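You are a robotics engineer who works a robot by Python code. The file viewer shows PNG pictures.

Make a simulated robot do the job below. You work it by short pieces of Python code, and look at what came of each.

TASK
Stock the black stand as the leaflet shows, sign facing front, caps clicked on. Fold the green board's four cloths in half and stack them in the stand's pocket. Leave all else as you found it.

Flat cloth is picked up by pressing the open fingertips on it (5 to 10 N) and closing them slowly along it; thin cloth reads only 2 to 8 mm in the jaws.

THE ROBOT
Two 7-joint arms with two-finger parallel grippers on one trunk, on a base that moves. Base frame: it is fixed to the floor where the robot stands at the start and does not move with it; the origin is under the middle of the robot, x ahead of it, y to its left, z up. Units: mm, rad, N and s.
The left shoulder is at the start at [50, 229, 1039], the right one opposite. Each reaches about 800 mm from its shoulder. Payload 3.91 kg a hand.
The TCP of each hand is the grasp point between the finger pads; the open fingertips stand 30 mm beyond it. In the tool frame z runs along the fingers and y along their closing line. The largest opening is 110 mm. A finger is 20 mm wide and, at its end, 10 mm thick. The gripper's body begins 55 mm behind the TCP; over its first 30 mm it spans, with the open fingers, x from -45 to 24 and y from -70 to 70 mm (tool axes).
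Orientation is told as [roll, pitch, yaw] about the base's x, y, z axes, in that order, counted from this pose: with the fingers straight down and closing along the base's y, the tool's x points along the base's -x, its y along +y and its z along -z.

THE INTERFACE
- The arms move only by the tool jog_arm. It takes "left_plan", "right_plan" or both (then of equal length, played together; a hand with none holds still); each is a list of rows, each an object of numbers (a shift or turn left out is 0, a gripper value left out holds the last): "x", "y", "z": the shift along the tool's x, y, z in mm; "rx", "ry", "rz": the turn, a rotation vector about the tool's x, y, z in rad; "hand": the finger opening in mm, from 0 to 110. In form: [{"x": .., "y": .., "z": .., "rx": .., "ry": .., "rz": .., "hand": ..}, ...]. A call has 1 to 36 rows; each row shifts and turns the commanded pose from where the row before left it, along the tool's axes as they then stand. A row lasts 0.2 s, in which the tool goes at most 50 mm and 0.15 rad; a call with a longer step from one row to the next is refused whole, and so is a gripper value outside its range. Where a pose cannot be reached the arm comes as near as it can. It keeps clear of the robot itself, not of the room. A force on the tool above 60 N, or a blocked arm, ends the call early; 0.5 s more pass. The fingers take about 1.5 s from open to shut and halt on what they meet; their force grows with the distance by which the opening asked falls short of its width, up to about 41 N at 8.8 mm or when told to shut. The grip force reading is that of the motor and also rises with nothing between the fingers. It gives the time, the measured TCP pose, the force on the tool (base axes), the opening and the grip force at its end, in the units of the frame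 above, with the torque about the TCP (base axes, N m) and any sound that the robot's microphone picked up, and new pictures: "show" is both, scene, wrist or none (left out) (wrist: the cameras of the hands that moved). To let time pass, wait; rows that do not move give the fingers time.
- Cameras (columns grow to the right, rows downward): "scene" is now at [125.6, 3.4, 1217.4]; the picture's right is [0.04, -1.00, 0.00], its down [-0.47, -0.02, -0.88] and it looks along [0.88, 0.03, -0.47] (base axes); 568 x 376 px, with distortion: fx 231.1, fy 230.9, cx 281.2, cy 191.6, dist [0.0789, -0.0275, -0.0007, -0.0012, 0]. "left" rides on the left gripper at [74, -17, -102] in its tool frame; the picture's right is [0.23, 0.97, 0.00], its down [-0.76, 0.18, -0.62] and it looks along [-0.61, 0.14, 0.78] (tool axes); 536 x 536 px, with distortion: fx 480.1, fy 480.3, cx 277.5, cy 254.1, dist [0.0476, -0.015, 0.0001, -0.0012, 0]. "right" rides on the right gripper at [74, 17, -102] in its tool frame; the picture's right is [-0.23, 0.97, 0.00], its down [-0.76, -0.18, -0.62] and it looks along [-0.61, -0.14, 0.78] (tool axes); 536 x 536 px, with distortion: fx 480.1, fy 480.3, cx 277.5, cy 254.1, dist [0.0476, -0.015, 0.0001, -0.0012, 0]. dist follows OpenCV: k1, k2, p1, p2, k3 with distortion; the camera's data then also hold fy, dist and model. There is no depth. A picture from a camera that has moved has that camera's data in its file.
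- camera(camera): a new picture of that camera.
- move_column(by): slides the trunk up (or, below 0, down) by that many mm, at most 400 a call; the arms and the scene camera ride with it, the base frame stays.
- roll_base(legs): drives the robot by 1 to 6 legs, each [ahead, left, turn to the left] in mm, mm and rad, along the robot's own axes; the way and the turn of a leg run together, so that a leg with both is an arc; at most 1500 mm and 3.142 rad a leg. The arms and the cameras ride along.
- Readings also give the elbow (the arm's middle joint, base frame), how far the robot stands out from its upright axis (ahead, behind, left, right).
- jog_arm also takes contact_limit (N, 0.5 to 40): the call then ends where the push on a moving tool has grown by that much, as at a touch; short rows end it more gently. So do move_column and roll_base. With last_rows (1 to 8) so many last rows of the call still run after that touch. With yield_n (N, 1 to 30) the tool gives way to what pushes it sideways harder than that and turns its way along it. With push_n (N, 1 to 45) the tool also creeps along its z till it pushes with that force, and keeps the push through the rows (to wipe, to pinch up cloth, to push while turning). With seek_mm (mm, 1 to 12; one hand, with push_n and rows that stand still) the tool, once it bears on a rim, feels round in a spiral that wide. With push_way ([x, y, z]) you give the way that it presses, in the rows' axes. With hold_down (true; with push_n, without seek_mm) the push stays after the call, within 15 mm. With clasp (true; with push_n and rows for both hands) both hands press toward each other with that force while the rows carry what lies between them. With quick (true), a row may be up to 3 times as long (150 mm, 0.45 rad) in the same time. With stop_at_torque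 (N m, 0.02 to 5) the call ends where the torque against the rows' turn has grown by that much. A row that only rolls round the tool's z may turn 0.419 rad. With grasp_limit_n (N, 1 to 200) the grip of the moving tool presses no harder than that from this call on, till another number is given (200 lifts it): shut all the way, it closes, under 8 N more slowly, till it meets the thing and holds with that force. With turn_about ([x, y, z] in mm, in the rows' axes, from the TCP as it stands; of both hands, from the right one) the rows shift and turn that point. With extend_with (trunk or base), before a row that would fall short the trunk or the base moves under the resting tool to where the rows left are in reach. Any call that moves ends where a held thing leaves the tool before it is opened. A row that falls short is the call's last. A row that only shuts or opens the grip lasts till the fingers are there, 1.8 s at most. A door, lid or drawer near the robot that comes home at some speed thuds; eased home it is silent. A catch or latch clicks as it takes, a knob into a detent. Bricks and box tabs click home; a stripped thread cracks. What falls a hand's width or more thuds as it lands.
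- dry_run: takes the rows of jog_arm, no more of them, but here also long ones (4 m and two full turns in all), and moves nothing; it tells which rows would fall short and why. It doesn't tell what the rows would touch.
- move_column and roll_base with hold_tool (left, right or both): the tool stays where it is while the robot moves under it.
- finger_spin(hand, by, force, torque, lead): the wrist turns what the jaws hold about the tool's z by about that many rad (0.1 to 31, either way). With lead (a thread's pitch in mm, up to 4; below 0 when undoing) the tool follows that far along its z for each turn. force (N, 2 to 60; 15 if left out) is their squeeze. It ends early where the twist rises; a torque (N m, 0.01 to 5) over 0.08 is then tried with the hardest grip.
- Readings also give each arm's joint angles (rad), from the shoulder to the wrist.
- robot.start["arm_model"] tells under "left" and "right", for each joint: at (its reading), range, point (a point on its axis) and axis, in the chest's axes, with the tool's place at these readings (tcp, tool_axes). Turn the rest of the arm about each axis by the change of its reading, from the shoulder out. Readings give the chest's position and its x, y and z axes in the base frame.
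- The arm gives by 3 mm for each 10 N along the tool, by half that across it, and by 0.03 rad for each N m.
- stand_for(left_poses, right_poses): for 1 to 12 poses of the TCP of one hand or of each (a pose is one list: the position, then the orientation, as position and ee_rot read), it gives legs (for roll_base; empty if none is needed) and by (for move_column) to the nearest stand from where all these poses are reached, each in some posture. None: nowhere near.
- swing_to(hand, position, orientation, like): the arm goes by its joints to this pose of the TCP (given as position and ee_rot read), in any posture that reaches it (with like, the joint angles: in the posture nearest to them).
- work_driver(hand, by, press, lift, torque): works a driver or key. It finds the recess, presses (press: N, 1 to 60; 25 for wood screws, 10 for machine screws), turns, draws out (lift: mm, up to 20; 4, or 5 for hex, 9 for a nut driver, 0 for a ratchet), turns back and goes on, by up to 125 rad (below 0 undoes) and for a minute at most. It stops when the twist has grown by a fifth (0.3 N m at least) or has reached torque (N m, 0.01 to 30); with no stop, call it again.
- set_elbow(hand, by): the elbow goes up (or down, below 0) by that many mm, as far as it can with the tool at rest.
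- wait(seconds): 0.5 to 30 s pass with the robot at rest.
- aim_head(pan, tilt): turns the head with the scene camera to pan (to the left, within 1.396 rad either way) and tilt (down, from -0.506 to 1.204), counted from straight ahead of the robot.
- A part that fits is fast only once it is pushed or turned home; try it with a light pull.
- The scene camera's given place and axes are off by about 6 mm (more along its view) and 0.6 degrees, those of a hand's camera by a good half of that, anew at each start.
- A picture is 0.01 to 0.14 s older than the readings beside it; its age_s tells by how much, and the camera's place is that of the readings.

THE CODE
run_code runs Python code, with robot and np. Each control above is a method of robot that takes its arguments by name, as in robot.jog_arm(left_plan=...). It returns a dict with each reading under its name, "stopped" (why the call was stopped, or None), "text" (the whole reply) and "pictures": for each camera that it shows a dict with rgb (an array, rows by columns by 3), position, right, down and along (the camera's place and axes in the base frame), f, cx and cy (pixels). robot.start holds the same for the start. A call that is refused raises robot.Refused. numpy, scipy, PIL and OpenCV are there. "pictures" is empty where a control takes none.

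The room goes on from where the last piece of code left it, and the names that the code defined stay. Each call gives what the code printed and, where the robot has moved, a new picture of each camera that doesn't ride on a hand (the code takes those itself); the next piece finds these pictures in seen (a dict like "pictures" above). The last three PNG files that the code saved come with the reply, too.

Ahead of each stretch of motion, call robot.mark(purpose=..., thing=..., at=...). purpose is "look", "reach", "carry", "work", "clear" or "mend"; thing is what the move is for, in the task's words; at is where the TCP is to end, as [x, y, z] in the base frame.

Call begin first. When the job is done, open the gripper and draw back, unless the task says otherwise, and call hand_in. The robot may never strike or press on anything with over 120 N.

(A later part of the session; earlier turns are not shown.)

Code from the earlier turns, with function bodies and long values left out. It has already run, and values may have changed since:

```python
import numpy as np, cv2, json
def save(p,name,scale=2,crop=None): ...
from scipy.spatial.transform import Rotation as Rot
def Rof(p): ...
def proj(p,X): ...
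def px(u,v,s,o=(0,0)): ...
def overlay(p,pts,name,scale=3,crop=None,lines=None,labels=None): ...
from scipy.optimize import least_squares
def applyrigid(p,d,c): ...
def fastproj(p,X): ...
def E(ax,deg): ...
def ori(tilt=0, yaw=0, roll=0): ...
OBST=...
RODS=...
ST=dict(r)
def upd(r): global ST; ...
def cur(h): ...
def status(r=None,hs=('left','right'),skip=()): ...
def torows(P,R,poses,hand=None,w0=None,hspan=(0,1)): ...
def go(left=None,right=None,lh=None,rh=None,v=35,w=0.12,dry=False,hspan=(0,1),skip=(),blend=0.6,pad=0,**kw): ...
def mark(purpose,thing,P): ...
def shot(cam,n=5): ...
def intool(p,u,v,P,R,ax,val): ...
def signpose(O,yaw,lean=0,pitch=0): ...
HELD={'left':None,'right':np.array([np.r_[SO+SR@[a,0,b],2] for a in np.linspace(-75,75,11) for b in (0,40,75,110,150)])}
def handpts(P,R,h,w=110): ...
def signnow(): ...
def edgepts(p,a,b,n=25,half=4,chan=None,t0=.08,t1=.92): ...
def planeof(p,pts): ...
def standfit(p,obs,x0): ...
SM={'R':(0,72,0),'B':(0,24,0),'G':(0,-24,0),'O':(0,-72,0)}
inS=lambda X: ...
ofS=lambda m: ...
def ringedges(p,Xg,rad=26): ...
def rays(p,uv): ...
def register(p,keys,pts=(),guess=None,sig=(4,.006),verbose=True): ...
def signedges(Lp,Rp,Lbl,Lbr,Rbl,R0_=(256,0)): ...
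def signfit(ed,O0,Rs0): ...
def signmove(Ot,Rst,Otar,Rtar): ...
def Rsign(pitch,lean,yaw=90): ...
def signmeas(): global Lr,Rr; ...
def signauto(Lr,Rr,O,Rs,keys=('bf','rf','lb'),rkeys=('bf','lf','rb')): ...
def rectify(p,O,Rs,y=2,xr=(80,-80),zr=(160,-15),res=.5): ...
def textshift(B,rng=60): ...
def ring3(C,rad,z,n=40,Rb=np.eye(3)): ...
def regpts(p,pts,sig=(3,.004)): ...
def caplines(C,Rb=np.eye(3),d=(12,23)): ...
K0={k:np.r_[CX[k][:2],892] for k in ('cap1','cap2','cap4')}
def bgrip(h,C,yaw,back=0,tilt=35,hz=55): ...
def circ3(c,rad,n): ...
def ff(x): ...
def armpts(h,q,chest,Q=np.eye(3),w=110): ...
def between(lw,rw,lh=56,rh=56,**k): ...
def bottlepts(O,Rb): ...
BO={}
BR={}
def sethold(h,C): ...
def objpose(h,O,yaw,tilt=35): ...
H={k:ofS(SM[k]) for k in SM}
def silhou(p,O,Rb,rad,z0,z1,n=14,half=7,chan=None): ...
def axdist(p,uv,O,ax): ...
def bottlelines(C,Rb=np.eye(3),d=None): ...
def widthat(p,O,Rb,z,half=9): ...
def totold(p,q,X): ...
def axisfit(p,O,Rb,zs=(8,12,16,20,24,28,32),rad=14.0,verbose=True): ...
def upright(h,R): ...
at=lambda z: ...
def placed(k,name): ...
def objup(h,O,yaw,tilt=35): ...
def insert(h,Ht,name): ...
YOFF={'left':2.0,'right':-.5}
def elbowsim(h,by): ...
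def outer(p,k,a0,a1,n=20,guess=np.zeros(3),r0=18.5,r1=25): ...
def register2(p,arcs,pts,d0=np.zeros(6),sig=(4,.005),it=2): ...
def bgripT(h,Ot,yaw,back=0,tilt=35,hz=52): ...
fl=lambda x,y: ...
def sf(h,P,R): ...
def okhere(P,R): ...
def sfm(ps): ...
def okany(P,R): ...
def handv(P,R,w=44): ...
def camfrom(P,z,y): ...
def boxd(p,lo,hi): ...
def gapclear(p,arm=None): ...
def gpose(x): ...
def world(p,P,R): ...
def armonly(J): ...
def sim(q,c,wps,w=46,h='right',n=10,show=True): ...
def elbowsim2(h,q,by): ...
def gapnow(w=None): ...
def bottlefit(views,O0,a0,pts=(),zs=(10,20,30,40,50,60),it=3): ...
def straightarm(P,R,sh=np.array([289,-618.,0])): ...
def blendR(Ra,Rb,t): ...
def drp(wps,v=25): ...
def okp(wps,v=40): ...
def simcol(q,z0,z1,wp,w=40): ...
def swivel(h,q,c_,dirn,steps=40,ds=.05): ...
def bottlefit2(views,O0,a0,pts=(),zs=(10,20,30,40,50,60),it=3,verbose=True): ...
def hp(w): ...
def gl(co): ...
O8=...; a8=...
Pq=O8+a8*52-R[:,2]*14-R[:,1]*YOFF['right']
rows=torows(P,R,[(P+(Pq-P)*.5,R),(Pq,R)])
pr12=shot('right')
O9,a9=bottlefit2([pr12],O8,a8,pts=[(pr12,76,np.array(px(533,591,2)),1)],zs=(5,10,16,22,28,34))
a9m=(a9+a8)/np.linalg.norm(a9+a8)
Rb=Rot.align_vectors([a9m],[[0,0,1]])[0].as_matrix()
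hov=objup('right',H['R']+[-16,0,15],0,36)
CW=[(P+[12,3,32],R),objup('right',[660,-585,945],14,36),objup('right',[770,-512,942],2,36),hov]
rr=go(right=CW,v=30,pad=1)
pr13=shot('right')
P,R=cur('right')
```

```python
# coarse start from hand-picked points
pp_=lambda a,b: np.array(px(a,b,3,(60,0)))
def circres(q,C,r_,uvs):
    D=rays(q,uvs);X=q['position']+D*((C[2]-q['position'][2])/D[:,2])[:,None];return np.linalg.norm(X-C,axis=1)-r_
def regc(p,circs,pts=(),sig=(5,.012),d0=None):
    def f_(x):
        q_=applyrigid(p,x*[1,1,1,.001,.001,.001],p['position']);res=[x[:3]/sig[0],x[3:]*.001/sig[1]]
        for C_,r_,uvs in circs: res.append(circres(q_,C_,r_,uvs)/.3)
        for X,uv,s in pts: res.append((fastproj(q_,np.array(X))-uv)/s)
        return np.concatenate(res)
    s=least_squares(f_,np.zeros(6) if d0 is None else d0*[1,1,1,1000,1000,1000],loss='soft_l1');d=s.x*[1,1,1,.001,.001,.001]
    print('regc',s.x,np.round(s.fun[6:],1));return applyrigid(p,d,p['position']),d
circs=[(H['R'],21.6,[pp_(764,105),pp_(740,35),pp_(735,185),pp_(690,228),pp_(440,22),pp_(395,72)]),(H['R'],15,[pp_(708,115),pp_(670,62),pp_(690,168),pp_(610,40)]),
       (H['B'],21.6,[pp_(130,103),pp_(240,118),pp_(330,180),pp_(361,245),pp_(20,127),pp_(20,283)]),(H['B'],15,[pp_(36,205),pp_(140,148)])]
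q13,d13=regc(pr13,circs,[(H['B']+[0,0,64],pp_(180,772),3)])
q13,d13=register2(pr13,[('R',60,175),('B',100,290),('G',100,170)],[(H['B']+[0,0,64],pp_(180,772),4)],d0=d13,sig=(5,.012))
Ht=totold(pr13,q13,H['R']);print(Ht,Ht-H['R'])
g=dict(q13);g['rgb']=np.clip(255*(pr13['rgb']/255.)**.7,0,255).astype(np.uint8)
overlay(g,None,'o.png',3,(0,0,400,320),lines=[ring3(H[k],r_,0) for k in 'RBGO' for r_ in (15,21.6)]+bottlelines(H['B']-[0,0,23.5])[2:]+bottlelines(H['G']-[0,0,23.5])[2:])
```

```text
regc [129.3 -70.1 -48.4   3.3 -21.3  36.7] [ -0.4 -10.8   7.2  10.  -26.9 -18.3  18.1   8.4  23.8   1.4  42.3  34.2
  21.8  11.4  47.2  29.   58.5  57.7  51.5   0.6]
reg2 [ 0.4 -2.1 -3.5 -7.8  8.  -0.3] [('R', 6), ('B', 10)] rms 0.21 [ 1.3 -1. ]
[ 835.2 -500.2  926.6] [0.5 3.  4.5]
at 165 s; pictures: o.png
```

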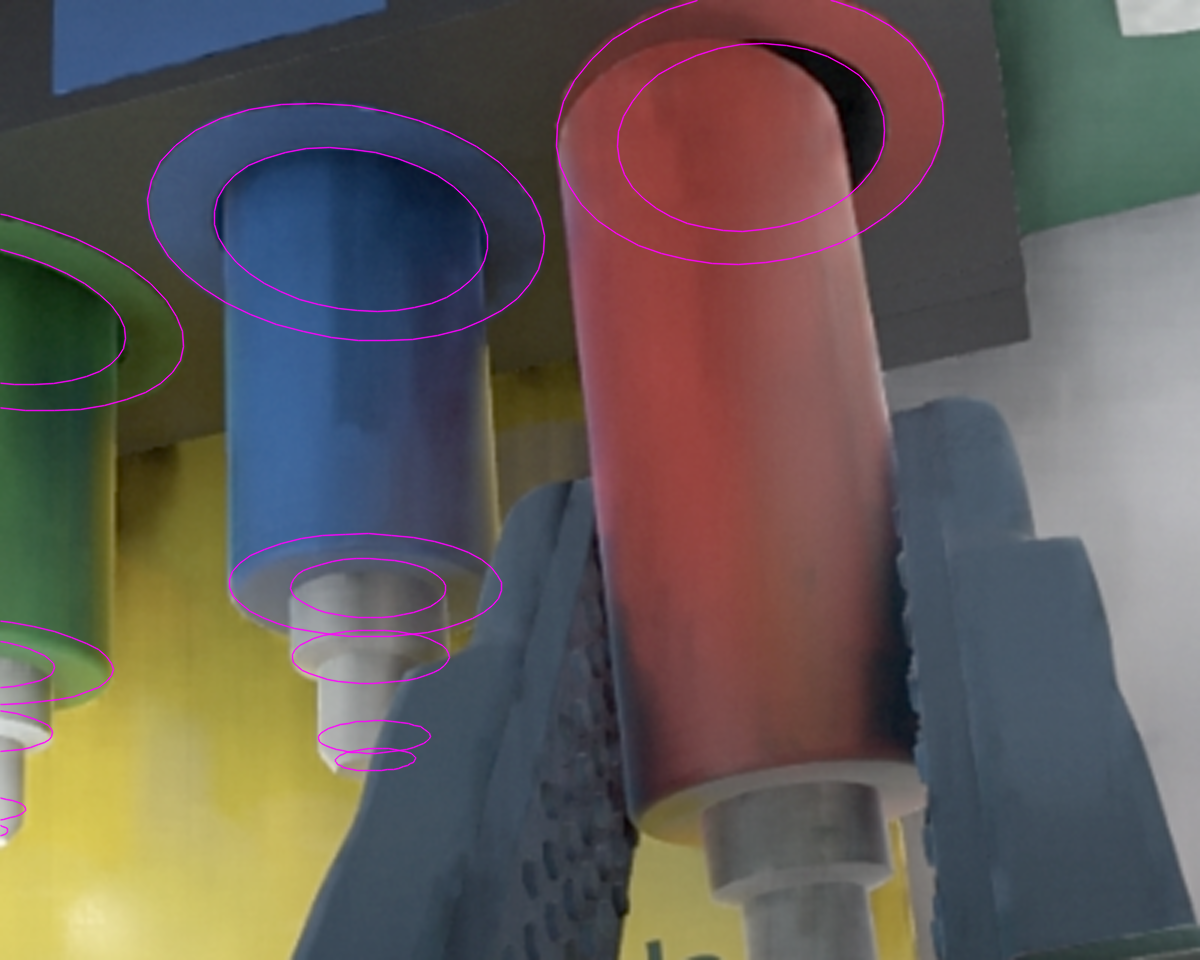

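```python
def circres(q,C,r_,uvs):
    D=rays(q,uvs)@Rof(q);X=q['position']+D*((C[2]-q['position'][2])/D[:,2])[:,None];return np.linalg.norm(X-C,axis=1)-r_
circs.append((H['G'],21.6,[np.array(px(a,b,3)) for a,b in ((60,232),(150,285),(184,340))]))
q13b,d13b=regc(pr13,circs,[(H['B']+[0,0,65],pp_(185,768),4)],d0=d13)
Hb=totold(pr13,q13b,H['R']);print(Hb,Hb-Ht)
assert np.linalg.norm((Hb-Ht)[:2])<1.5
Ht=(Ht+Hb)/2
dep=insert('right',Ht,'red bottle')
pr14=shot('right');save(pr14,'r.png',2)
```

```text
regc [ 1.9 -1.2 -3.4 -6.3 10.6 -9.8] [-0.2  2.6 -0.4  1.8  1.8  0.1  1.1  0.1 -0.5 -0.2 -0.9  0.4 -2.8 -1.4
 -0.5 -1.4 -0.6 -0.9  0.8 -0.4 -0.5  0.9  0.1]
[ 834.2 -500.   926.8] [-1.   0.2  0.3]
err [0.4 0.3 2.8]
STOPPED: stopped in row 11 (right hand): the force on the tool changed by as much as was asked; the commanded pose now lies on the row's line, as far along as the tool got
["right joints allow a turn about the tool's z of: [2.094, -4.887]", "stopped in row 11 (right hand): the force on the tool changed by as much as was asked; the commanded pose now lies on the row's line, as far along as the tool got"]
right P [ 825.3 -499.7  966.4] z [0.593, -0.011, -0.805] y [-0.0, 1.0, -0.014] F [0.9 0.2 0.2] T [0.0, 0.0, -0.01] open 26.6 gf 24.4
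    q [0.68, 0.28, -0.78, 1.53, 0.23, -1.37, 0.74] elbow [ 491.1 -691.  1055. ] [(-18, 'stand', 'held'), (12, 'board', 'held'), (13, 'blue', 'finger')]
t 168.9 chest [ 239.3 -389.2 1280.4]
depth [ -0.5  -1.  -23.4]
at 169 s; pictures: scene, r.png
```

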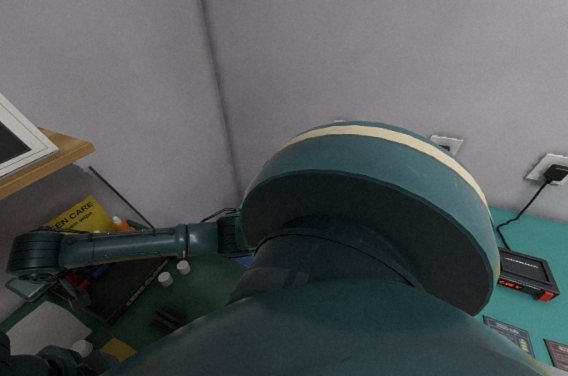

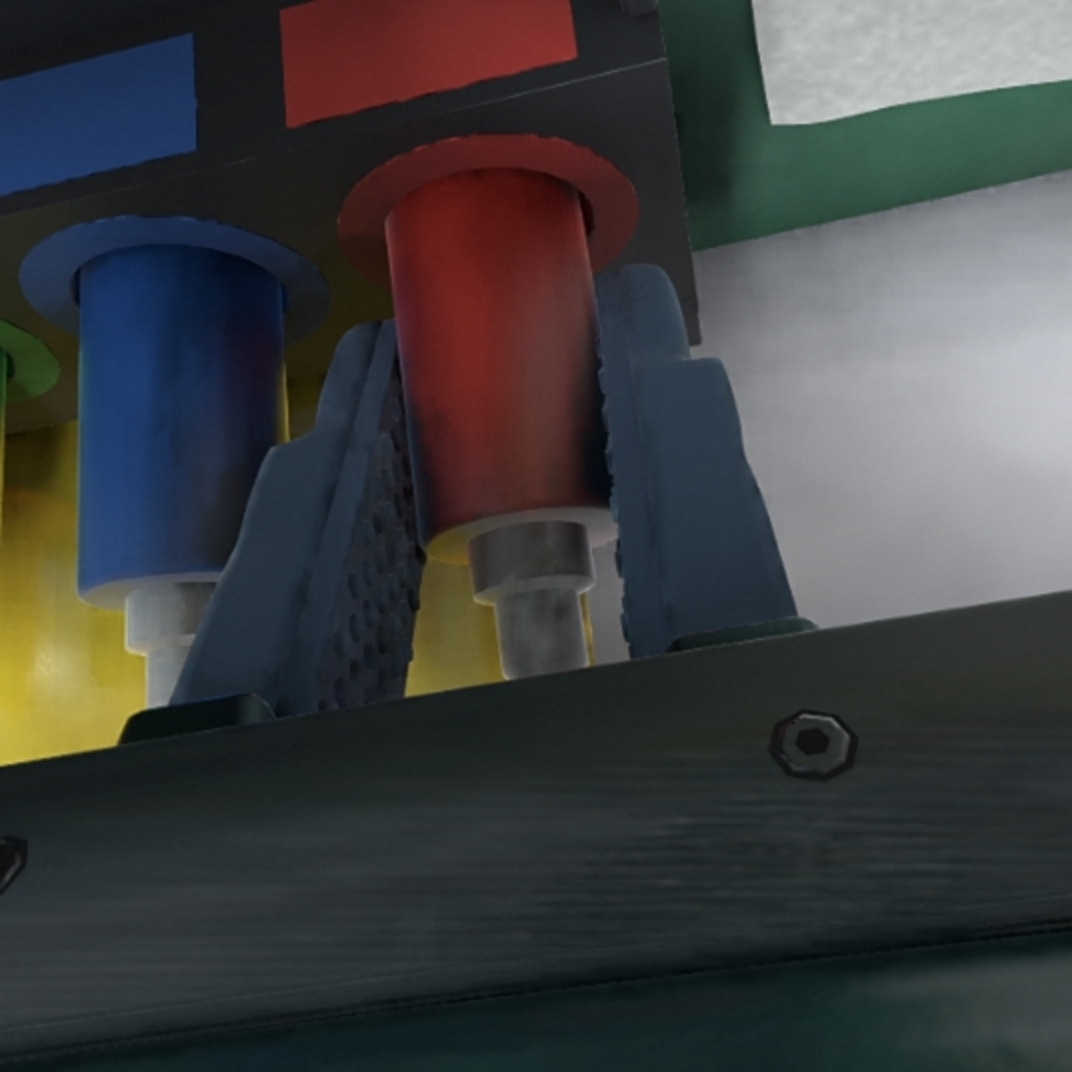

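```python
def capgrip(C,yaw,tilt=42,back=0,h='right',up=3.5,ahead=4.5):
    R=ori(tilt,yaw);fw=E('z',yaw)@np.array([1.,0,0]);corner=np.array(C,float)-fw*ahead+[0,0,up]
    return corner-R@np.array([10,YOFF[h],30+back]),R
HELD['right']=None;placed('R','red')
P,R=cur('right')
hv=capgrip(K0['cap4']+[0,0,4],25,back=34)
CW=[(P+[-40,0,8],R),((700,-590,975),ori(40,14)),(hv[0]+[0,0,14],hv[1]),hv];print(hv[0])
mark('clear','red bottle',CW[0][0])
rr=upd(robot.jog_arm(right_plan=[{'hand':30},{'hand':35}]))
go(right=CW,rh=42,dry=True,hspan=(.3,1))
print(RODS.keys(),OBST.keys())
```

```text
[ 602.5 -651.2  953.8]
check right 11 rows; ikerr 0.0 [(3, ('red', 'finger')), (6, ('blue', 'finger')), (11, ('redN', 'finger')), (14, ('blueN', 'finger')), (22, ('stand', 'finger'))] q [-0.2, 1.29, -0.46, 2.31, 0.44, -0.68, 0.7] elbow [ 289.7 -913.3 1184. ]
every row is in reach
dict_keys(['rodR', 'rodL', 'cap1', 'cap2', 'cap4', 'cap3', 'green', 'greenN', 'orange', 'orangeN', 'blue', 'blueN', 'red', 'redN']) dict_keys(['shelf', 'leaflet', 'wall', 'board', 'brackR', 'brackL', 'teal', 'device', 'dresser', 'stand', 'holder', 'sign', 'handles'])
at 169 s; pictures: scene
```

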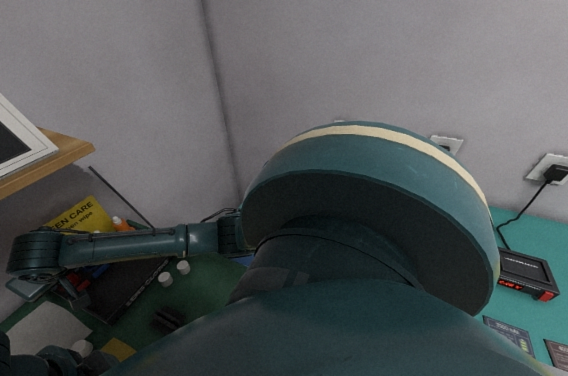

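```python
CW=[(P+[-62,0,10],R),((690,-590,975),ori(40,14)),(hv[0]+[0,0,12],hv[1]),hv]
mark('reach','cap',hv[0])
rr=go(right=CW,rh=42,hspan=(.35,1),v=32,pad=1);status(rr,('right',))
pc=shot('right');save(pc,'r.png',2)
overlay(pc,None,'o.png',4,(150,0,400,220),lines=caplines(K0['cap4'],d=(12.3,24))+caplines(K0['cap3'],d=(12.3,24)))
```

```text
["right joints allow a turn about the tool's z of: [3.665, -4.014]"]
right P [ 603.3 -651.3  952.7] z [0.607, 0.286, -0.742] y [-0.424, 0.905, 0.001] F [-0.5  0.7 -0.6] T [-0.04, -0.1, -0.06] open 42.0 gf 0.1
    q [-0.18, 1.3, -0.48, 2.3, 0.44, -0.66, 0.71] elbow [ 291.8 -913.7 1186.1] [(27, 'cap4', 'finger'), (33, 'board', 'finger'), (44, 'cap3', 'finger')]
t 172.2 chest [ 239.3 -389.1 1280.2]
at 172 s; pictures: scene, r.png, o.png
```

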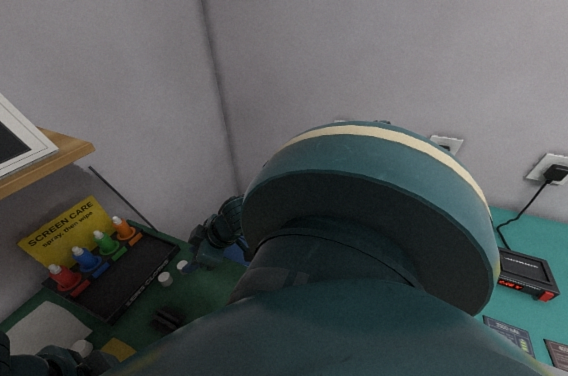

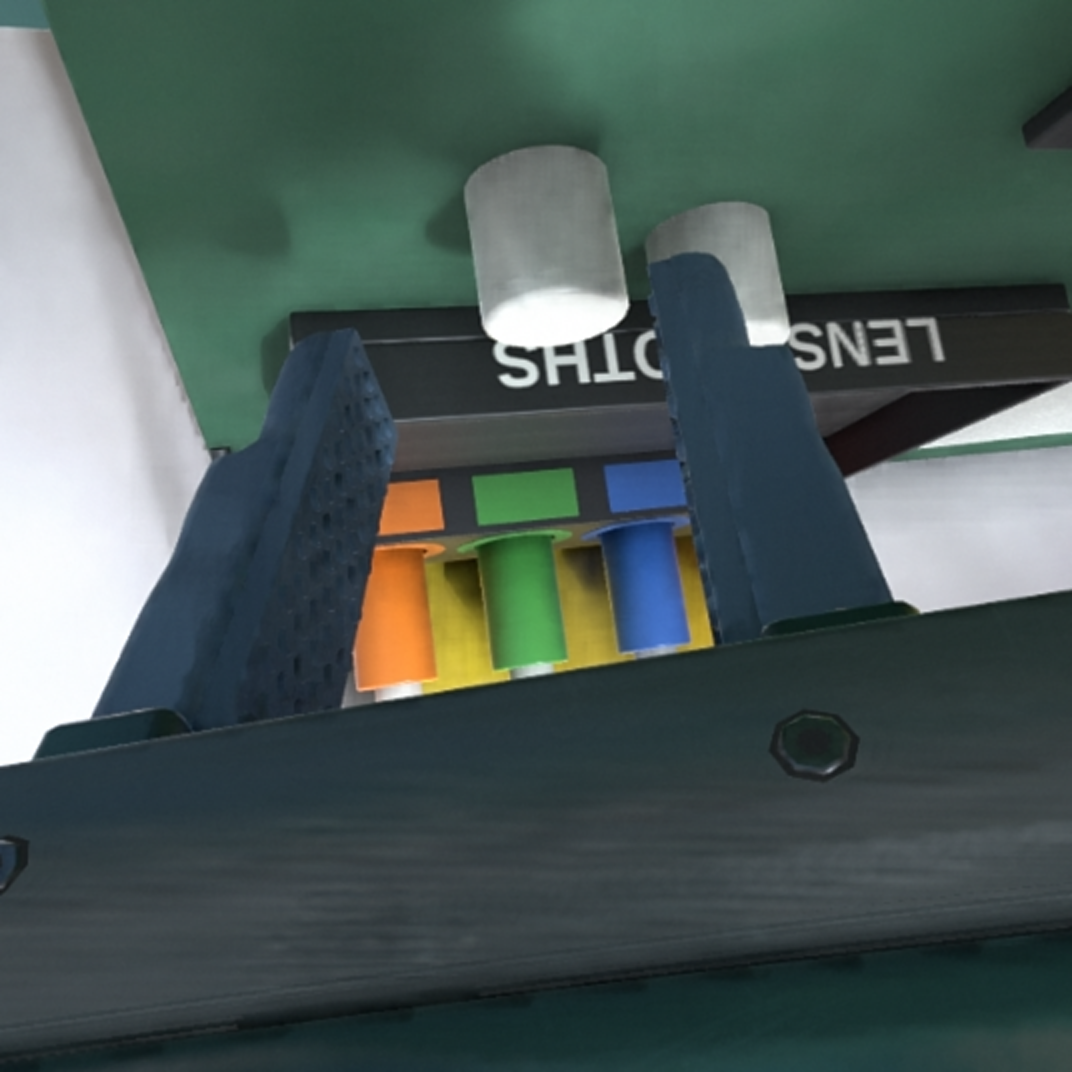

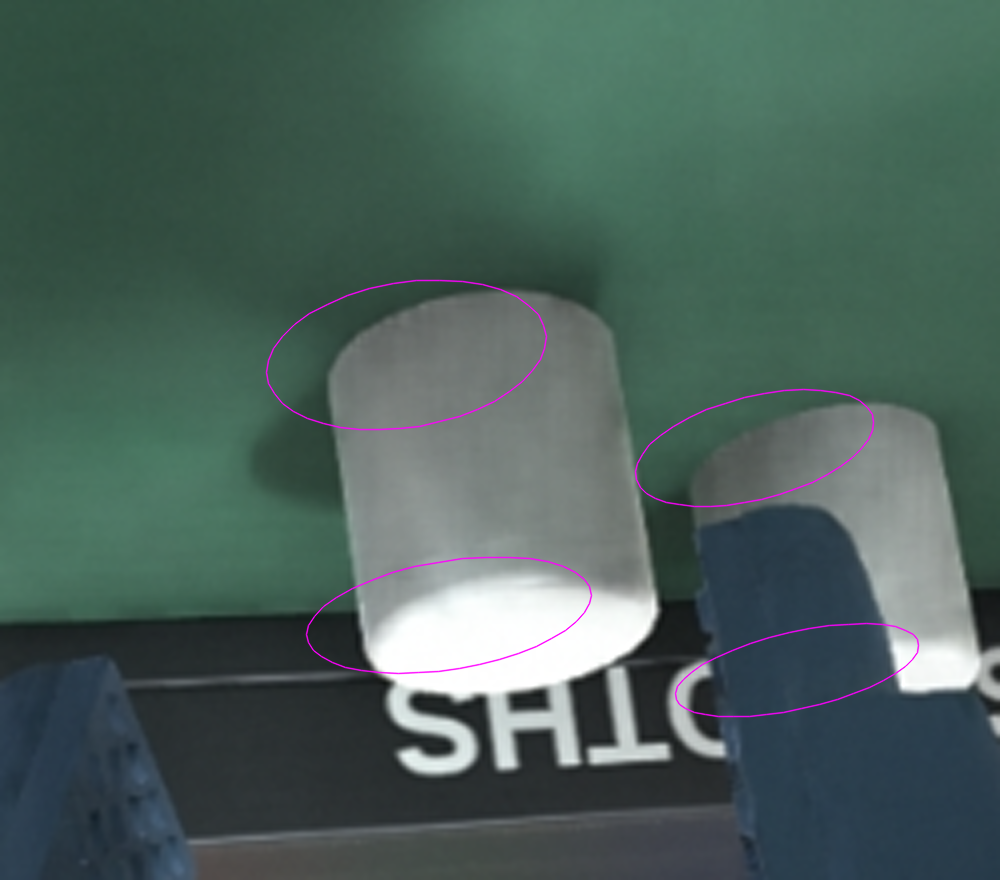

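```python
CAPR,CAPH=12.4,24.3
def caphull(p,C,Rb,r_,h_):
    uv=np.vstack([proj(p,ring3(C,r_,0,Rb=Rb)),proj(p,ring3(C,r_,h_-1.,Rb=Rb)),proj(p,ring3(C,r_-1.,h_,Rb=Rb))]).astype(np.float32)
    return cv2.convexHull(uv)[:,0,:].astype(float)
def hulldist(Hh,pts):
    a=Hh;b=np.roll(Hh,-1,0);e=b-a;n=np.c_[e[:,1],-e[:,0]];n/=np.linalg.norm(n,axis=1)[:,None]+1e-12
    n*=np.sign(np.sum(n*(a-Hh.mean(0)),1))[:,None]
    return (np.einsum('pk,hk->ph',pts,n)-np.sum(a*n,1)).max(1)
def capedges(p,Hh,span=8,N=70,mask=None,minc=14):
    im=p['rgb'].astype(np.float32)[...,0];e=np.roll(Hh,-1,0)-Hh;Ls=np.linalg.norm(e,axis=1);cs=np.r_[0,np.cumsum(Ls)];out=[]
    for s in np.linspace(0,cs[-1],N,endpoint=False):
        i=np.searchsorted(cs,s,'right')-1;x=Hh[i]+e[i]*(s-cs[i])/Ls[i];n=np.array([e[i,1],-e[i,0]])/Ls[i];n*=np.sign(n@(x-Hh.mean(0)))
        if mask is not None and not mask(x): continue
        t=np.arange(-span,span,.1);uv=(x+np.outer(t,n)).astype(np.float32)
        if uv.min()<1: continue
        s_=cv2.remap(im,uv[None,:,0],uv[None,:,1],cv2.INTER_CUBIC)[0];g_=s_[:-16]-s_[16:];k=np.argmax(g_)
        if g_[k]>minc: out.append(uv[k+8])
    return np.array(out,float)
def capfit(p,C0,Rb=np.eye(3),mask=None,freeh=False,spans=(18,6,3),r_=None,verbose=True):
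    C=np.array(C0,float);h_=CAPH;r_=r_ or CAPR
    for sp in spans:
        pts=capedges(p,caphull(p,C,Rb,r_,h_),sp,mask=mask)
        s=least_squares(lambda x:np.r_[hulldist(caphull(p,C+x[:3],Rb,r_,h_+x[3]),pts)/.4,x[:3]/10,x[3]/(2 if freeh else .01)],np.zeros(4),loss='cauchy' if sp<10 else 'soft_l1',diff_step=None,x_scale=1,jac=lambda x:np.array([(np.r_[hulldist(caphull(p,C+(x+d)[:3],Rb,r_,h_+(x+d)[3]),pts)/.4,(x+d)[:3]/10,(x+d)[3]/(2 if freeh else .01)]-np.r_[hulldist(caphull(p,C+(x-d)[:3],Rb,r_,h_+(x-d)[3]),pts)/.4,(x-d)[:3]/10,(x-d)[3]/(2 if freeh else .01)])/.1 for d in np.eye(4)*.05]).T)
        C=C+s.x[:3];h_+=s.x[3]
    if verbose: print('cap',C,'h %.1f'%h_,len(pts),'med %.2f px'%(np.median(abs(s.fun[:-4]))*.4))
    return C,h_
Cc,hh=capfit(pc,K0['cap4']+[-3,5,2],freeh=True)
overlay(pc,None,'o.png',5,(210,50,350,200),lines=caplines(Cc,d=(CAPR,hh)))
print(capfit(pc,K0['cap3']+[-3,5,2],mask=lambda x:not(x[1]>122 and x[0]<378),freeh=False))
Pg,Rg=capgrip(Cc,25);P,R=cur('right');print(Pg,R.T@(Pg-P))
```

```text
cap [ 634.6 -630.8  895.6] h 24.8 70 med 0.17 px
cap [ 651.2 -591.1  896.7] h 24.3 41 med 0.25 px
(array([ 651.2, -591.1,  896.7]), np.float64(24.29955646464922))
[ 618.8 -637.6  928.1] [ 1.7  5.8 31.6]
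at 172 s; pictures: o.png
```

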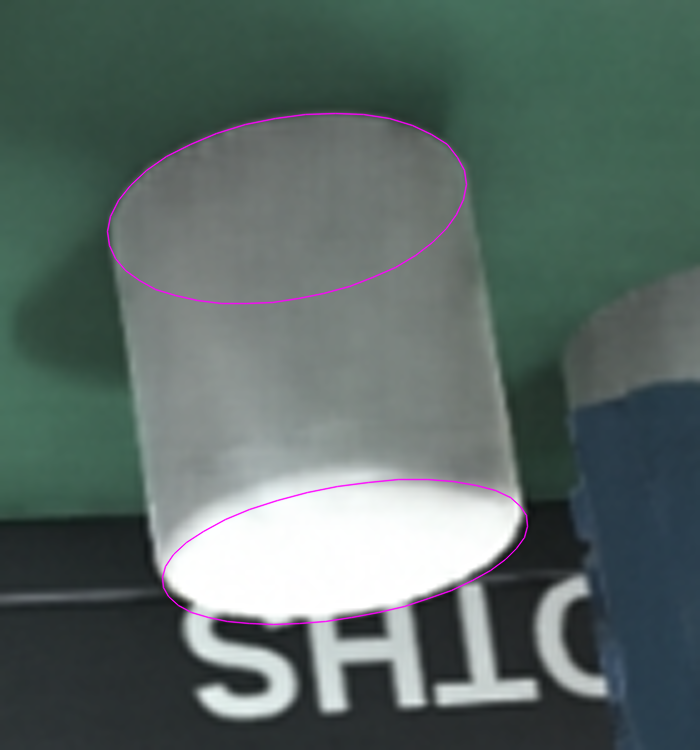

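```python
CAPH=24.7
def capmask(p,h='right',w=None):
    # leave out outline points hidden by the fingers
    P,R=cur(h);w=w or ST[h+'_opening'];hs=[]
    for sg in (-1,1):
        X=np.array([[x,sg*y,z] for x in (-11,11) for y in (w/2-1.2,w/2+13) for z in (-50,31)])@R.T+P;hs.append(cv2.convexHull(proj(p,X).astype(np.float32)))
    return lambda x:all(cv2.pointPolygonTest(hh_,(float(x[0]),float(x[1])),True)<-3 for hh_ in hs)
def takecap(C,yaw,name):
    Pg,Rg=capgrip(C,yaw);mark('reach','cap',Pg)
    rr=go(right=[(Pg-Rg[:,2]*16,Rg),(Pg,Rg,8)],v=12,blend=.4,pad=1);status(rr,('right',),skip=(name,))
    p=shot('right');C2,_=capfit(p,C,mask=capmask(p),spans=(8,3));P,R=cur('right');e=R.T@(capgrip(C2,yaw)[0]-P);print('off',e)
    return p,C2,e
p_,C2,e_=takecap(Cc,25,'cap4');save(p_,'r.png',2)
if abs(e_[1])<1.6 and np.linalg.norm(e_)<3:
    rr=upd(robot.jog_arm(right_plan=[{'hand':32},{'hand':26},{'hand':15},{'x':0},{'x':0}]));status(rr,('right',),skip=('cap4',))
    pc2=shot('right');save(pc2,'r2.png',2)
```

```text
["right joints allow a turn about the tool's z of: [3.665, -4.189]"]
right P [ 619.4 -638.   928.1] z [0.608, 0.284, -0.741] y [-0.423, 0.906, 0.0] F [-1.1  0.5 -1.2] T [-0.01, -0.22, -0.08] open 42.0 gf 0.2
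    q [-0.09, 1.15, -0.56, 2.21, 0.43, -0.71, 0.6] elbow [ 296.1 -896.2 1143.1] [(8, 'board', 'finger'), (15, 'cap3', 'finger'), (34, 'stand', 'finger')]
t 173.5 chest [ 239.4 -389.3 1280.2]
cap [ 634.6 -631.1  895.8] h 24.7 69 med 0.23 px
off [ 0.2  0.3 -0.4]
["right joints allow a turn about the tool's z of: [3.665, -4.189]"]
right P [ 619.4 -638.   928.1] z [0.608, 0.284, -0.742] y [-0.423, 0.906, -0.0] F [-0.4  0.7 -0.8] T [-0.02, -0.13, -0.07] open 24.0 gf 36.5
    q [-0.09, 1.15, -0.56, 2.21, 0.43, -0.71, 0.6] elbow [ 296.1 -896.2 1143.1] [(9, 'board', 'finger'), (16, 'cap3', 'finger'), (37, 'stand', 'finger')]
t 175.3 chest [ 239.4 -389.3 1280.2]
at 175 s; pictures: scene, r.png, r2.png
```

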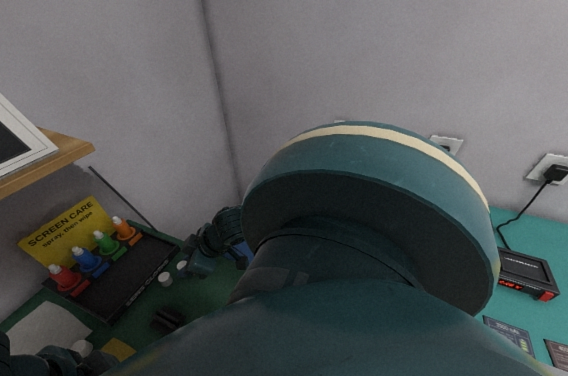

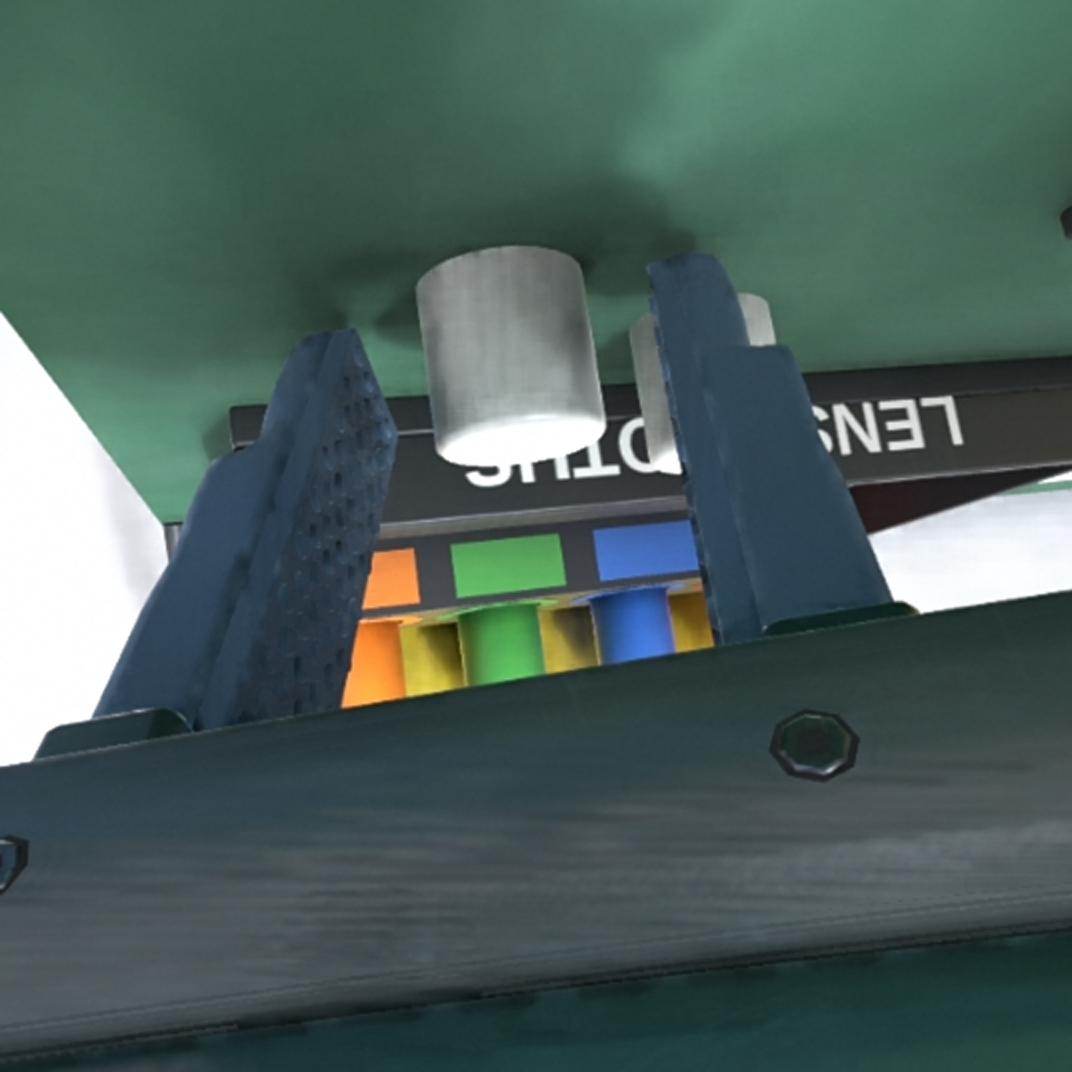

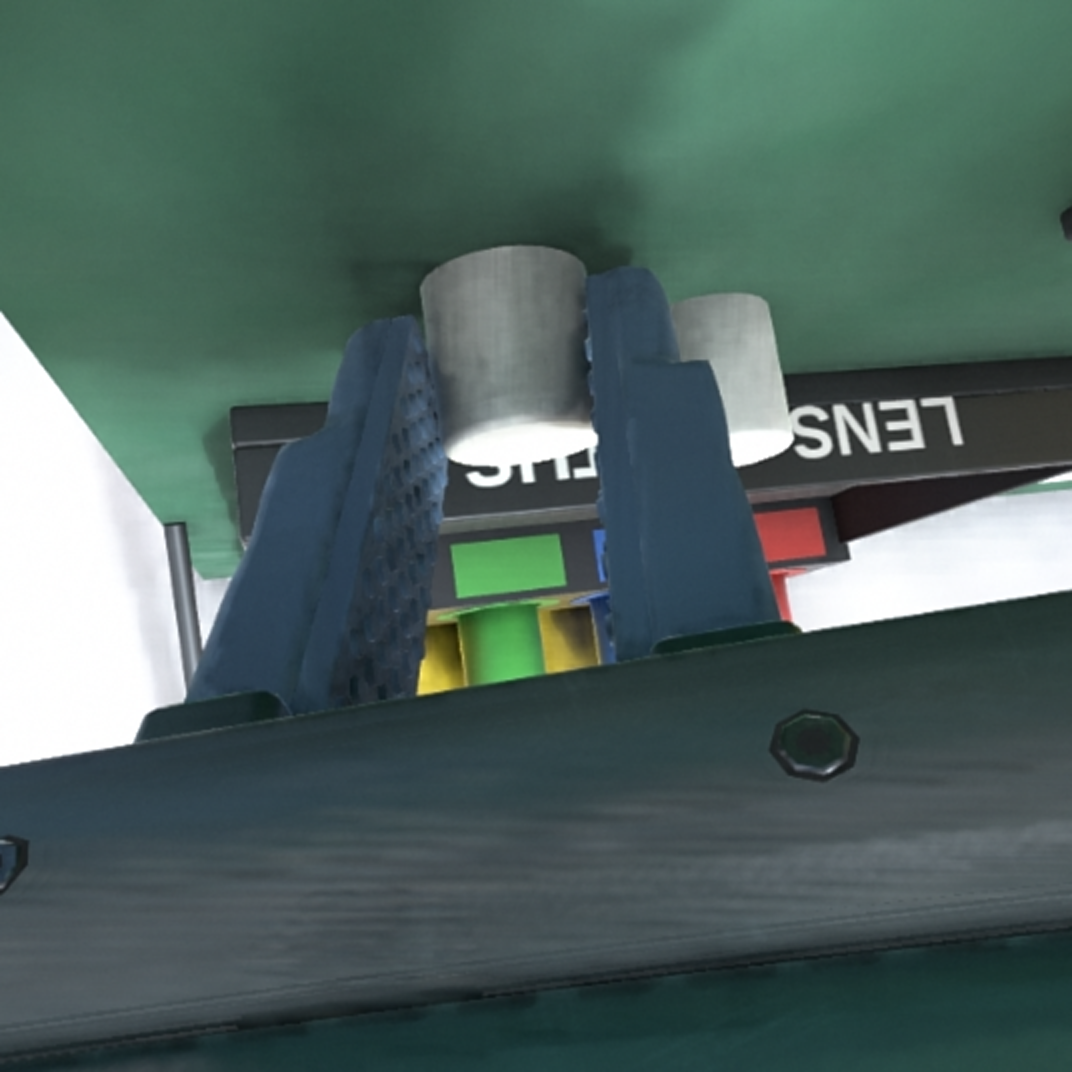

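```python
def jointcap(views,C0):
    ed=[(p,capedges(p,caphull(p,C0,np.eye(3),CAPR,CAPH),3,mask=m)) for p,m in views]
    F=lambda x:np.concatenate([hulldist(caphull(p,C0+x[:3],np.eye(3),CAPR+x[3],CAPH+x[4]),e)/.4 for p,e in ed])
    s=least_squares(F,np.zeros(5),loss='cauchy',jac=lambda x:np.array([(F(x+d)-F(x-d))/.1 for d in np.eye(5)*.05]).T);print(C0+s.x[:3],'r %.2f h %.2f'%(CAPR+s.x[3],CAPH+s.x[4]))
jointcap([(pc,None),(p_,None)],C2)
def holdcap(p,C,h='right'):
    C3,_=capfit(p,C,mask=capmask(p,h),spans=(5,3));P,R=cur(h)
    d=R.T@(C-P);d[1]=(R.T@(C3-P))[1];d=(d+R.T@(C3-P))/2
    BO[h]=d;BR[h]=R.T.copy();HELD[h]=np.array([np.r_[d+BR[h][:,2]*z,12.4] for z in (10,14)]);print('in hand',d)
holdcap(pc2,C2);RODS.pop('cap4')
DS=np.array([0,3.2,4.6])
def caphover(k,yaw=0): return objup('right',H[k]+DS+[-14,0,64.5+9],yaw,42)
P,R=cur('right');hov=caphover('O')
CW=[(P+[2,0,38],R),objup('right',[740,-642,990],8,42),hov]
go(right=CW,dry=True)
mark('carry','cap',hov[0])
rr=go(right=CW,v=30,pad=1);status(rr,('right',))
ph=shot('right');save(ph,'r.png',2)
overlay(ph,None,'o.png',4,(130,0,400,260),lines=bottlelines(H['O']+DS-[0,0,23.5])+[ring3(H['O']+DS,21.6,0)])
```

```text
[ 633.2 -631.4  896.4] r 12.27 h 24.52
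cap [ 634.1 -630.7  895.9] h 24.7 27 med 0.11 px
in hand [ 9.4  0.3 35. ]
check right 9 rows; ikerr 0.0 [(11, ('shelf', 'wrist')), (14, ('board', 'held')), (14, ('orangeN', 'held')), (20, ('cap3', 'held')), (29, ('orange', 'held'))] q [0.6, 0.7, -0.6, 1.83, 0.49, -1.31, 0.65] elbow [ 442.  -809.1 1088.1]
every row is in reach
["right joints allow a turn about the tool's z of: [3.491, -4.712]"]
right P [ 805.4 -644.3 1032.9] z [0.668, -0.002, -0.745] y [0.001, 1.0, -0.001] F [ 0.6 -0.3 -0.3] T [0.02, 0.04, 0.03] open 24.0 gf 36.1
    q [0.6, 0.7, -0.59, 1.83, 0.49, -1.32, 0.64] elbow [ 442.  -807.7 1087.1] [(10, 'shelf', 'wrist'), (15, 'orangeN', 'held'), (30, 'orange', 'held')]
t 177.8 chest [ 239.1 -389.3 1280.2]
at 178 s; pictures: scene, r.png, o.png
```

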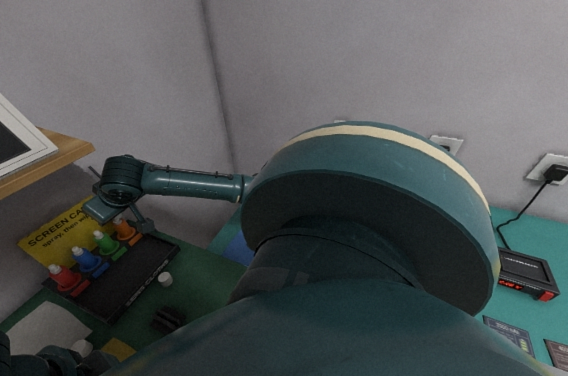

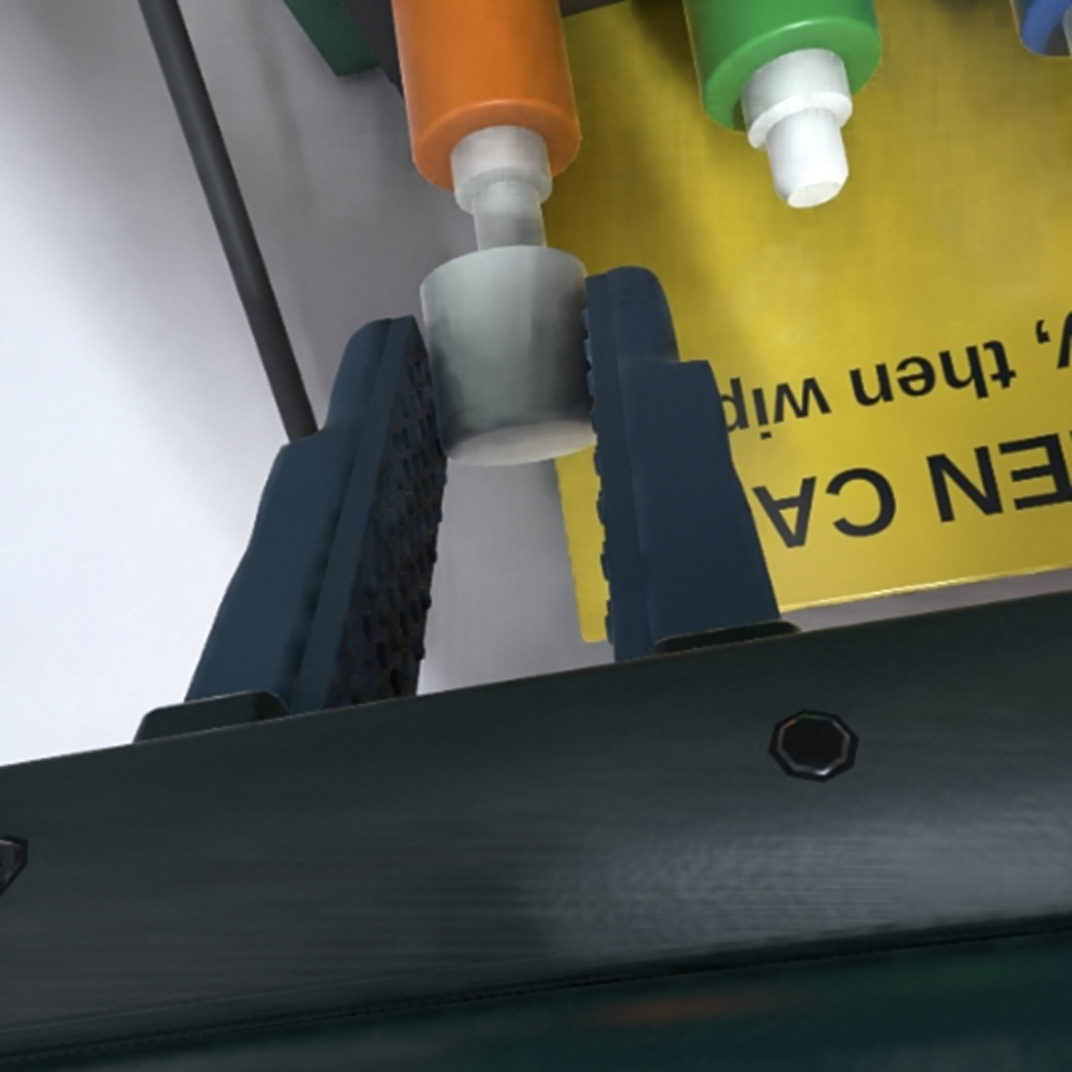

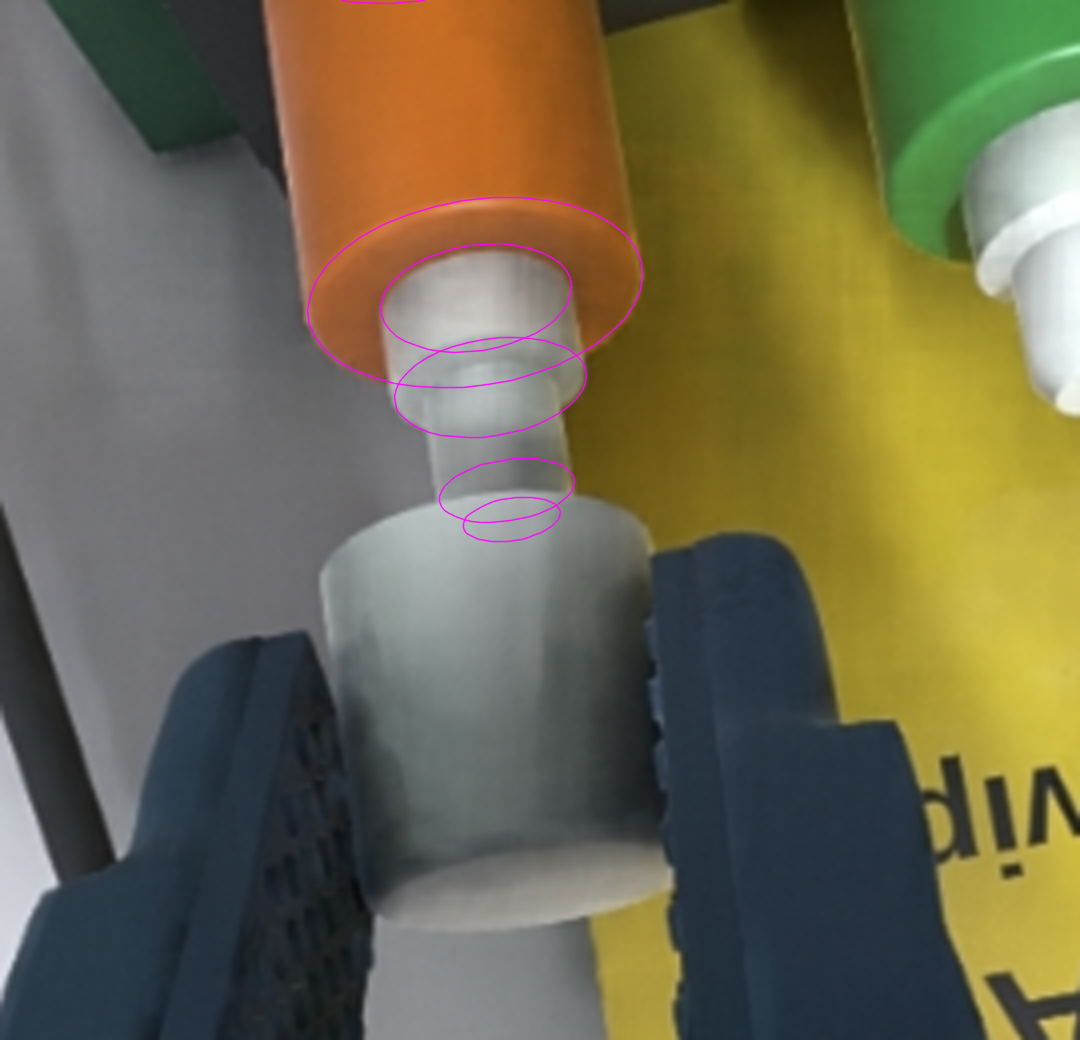

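```python
def nozfit(p,O0,zs=((14,(36,42,48,54,60,65)),(8,(71,73,75)),(5.6,(79,81))),it=2):
    O=np.array(O0,float);a=np.array([0,0,1.]);im=p['rgb'].astype(np.float32)
    for k in range(it):
        obs=[];w=p['position']-O;w[2]=0;w/=np.linalg.norm(w);t=np.cross(a,w)
        for r_,zz in zs:
            for z_ in zz:
                for sg in (-1,1):
                    X=O+a*z_+np.outer(r_+np.arange(-2.5,2.5,.04)*(1 if k==0 else .5),sg*t);uv=proj(p,X).astype(np.float32)
                    if uv.min()<2: continue
                    cc_=cv2.remap(im,uv[None,:,0],uv[None,:,1],cv2.INTER_CUBIC)[0];n=12 if k==0 else 24;g_=np.linalg.norm(cc_[:-n]-cc_[n:],axis=1);i=np.argmax(g_)
                    if g_[i]>18 and 0<i<len(g_)-1: obs.append((r_,uv[i+n//2]))
        F=lambda x:np.r_[[(axdist(p,[uv],O+[x[0],x[1],0],a)[0]-r_)/(.12 if r_>10 else .4) for r_,uv in obs],(O[:2]+x-np.array(O0)[:2])/2.5]
        s=least_squares(F,np.zeros(2),loss='cauchy');O=O+[s.x[0],s.x[1],0]
    print('noz',O,O-O0,len(obs),np.round(s.fun[:-2],1));return O
ON=nozfit(ph,H['O']+DS-[0,0,23.5])
overlay(ph,None,'o.png',5,(170,0,330,150),lines=bottlelines(ON+[0,0,.8]))
P,R=cur('right');print('cap now',P+R@BO['right'])
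```

```text
noz [ 835.7 -644.   903.2] [-0.8  0.   0. ] 19 [-1.3  1.6 -0.5  0.1  0.3  0.1 -0.2 -0.4  1.1 -0.   0.2  0.   0.1  0.1
  0.5 -0.4  0.6 -0.3  0.3]
cap now [ 821.8 -644.  1000.6]
at 178 s; pictures: o.png
```

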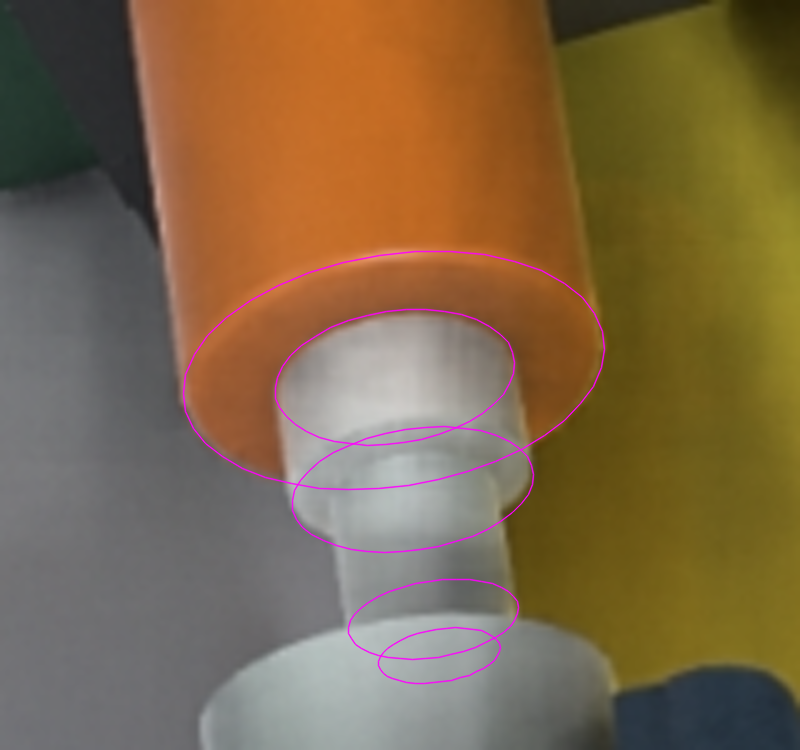

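```python
def capdown(Sh):
    P,R=cur('right');Ru=upright('right',R);at_=lambda z:(Sh+[0,0,z]-Ru@BO['right'],Ru)
    mark('carry','cap',at_(0)[0])
    go(right=[at_(24.5)],v=8,pad=1);P,R=cur('right');print('err',P+R@BO['right']-Sh)
    rr=go(right=[at_(-4)],v=4,contact_limit=4,pad=2);status(rr,('right',));P,R=cur('right');d=P+R@BO['right']-Sh;print('above shoulder',d);return d
Sh=ON+[.7,0,68.8]
d_=capdown(Sh)
p_=shot('right');save(p_,'r.png',4,(130,0,400,260))
```

```text
err [ 0.5  0.5 24.2]
STOPPED: stopped in row 7 (right hand): the force on the tool changed by as much as was asked; the commanded pose now lies on the row's line, as far along as the tool got
["right joints allow a turn about the tool's z of: [3.491, -4.712]", "stopped in row 7 (right hand): the force on the tool changed by as much as was asked; the commanded pose now lies on the row's line, as far along as the tool got"]
right P [ 819.5 -644.8 1013.4] z [0.673, -0.001, -0.74] y [0.0, 1.0, -0.001] F [0.3 0.2 0.6] T [-0.02, 0.06, -0.02] open 24.0 gf 36.3
    q [0.6, 0.67, -0.61, 1.75, 0.46, -1.25, 0.62] elbow [ 444.6 -799.9 1081.9] [(-8, 'orangeN', 'held'), (9, 'orange', 'held'), (15, 'sign', 'held')]
t 180.8 chest [ 239.1 -389.2 1280.2]
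above shoulder [-0.2 -0.5  9.2]
at 181 s; pictures: scene, r.png
```

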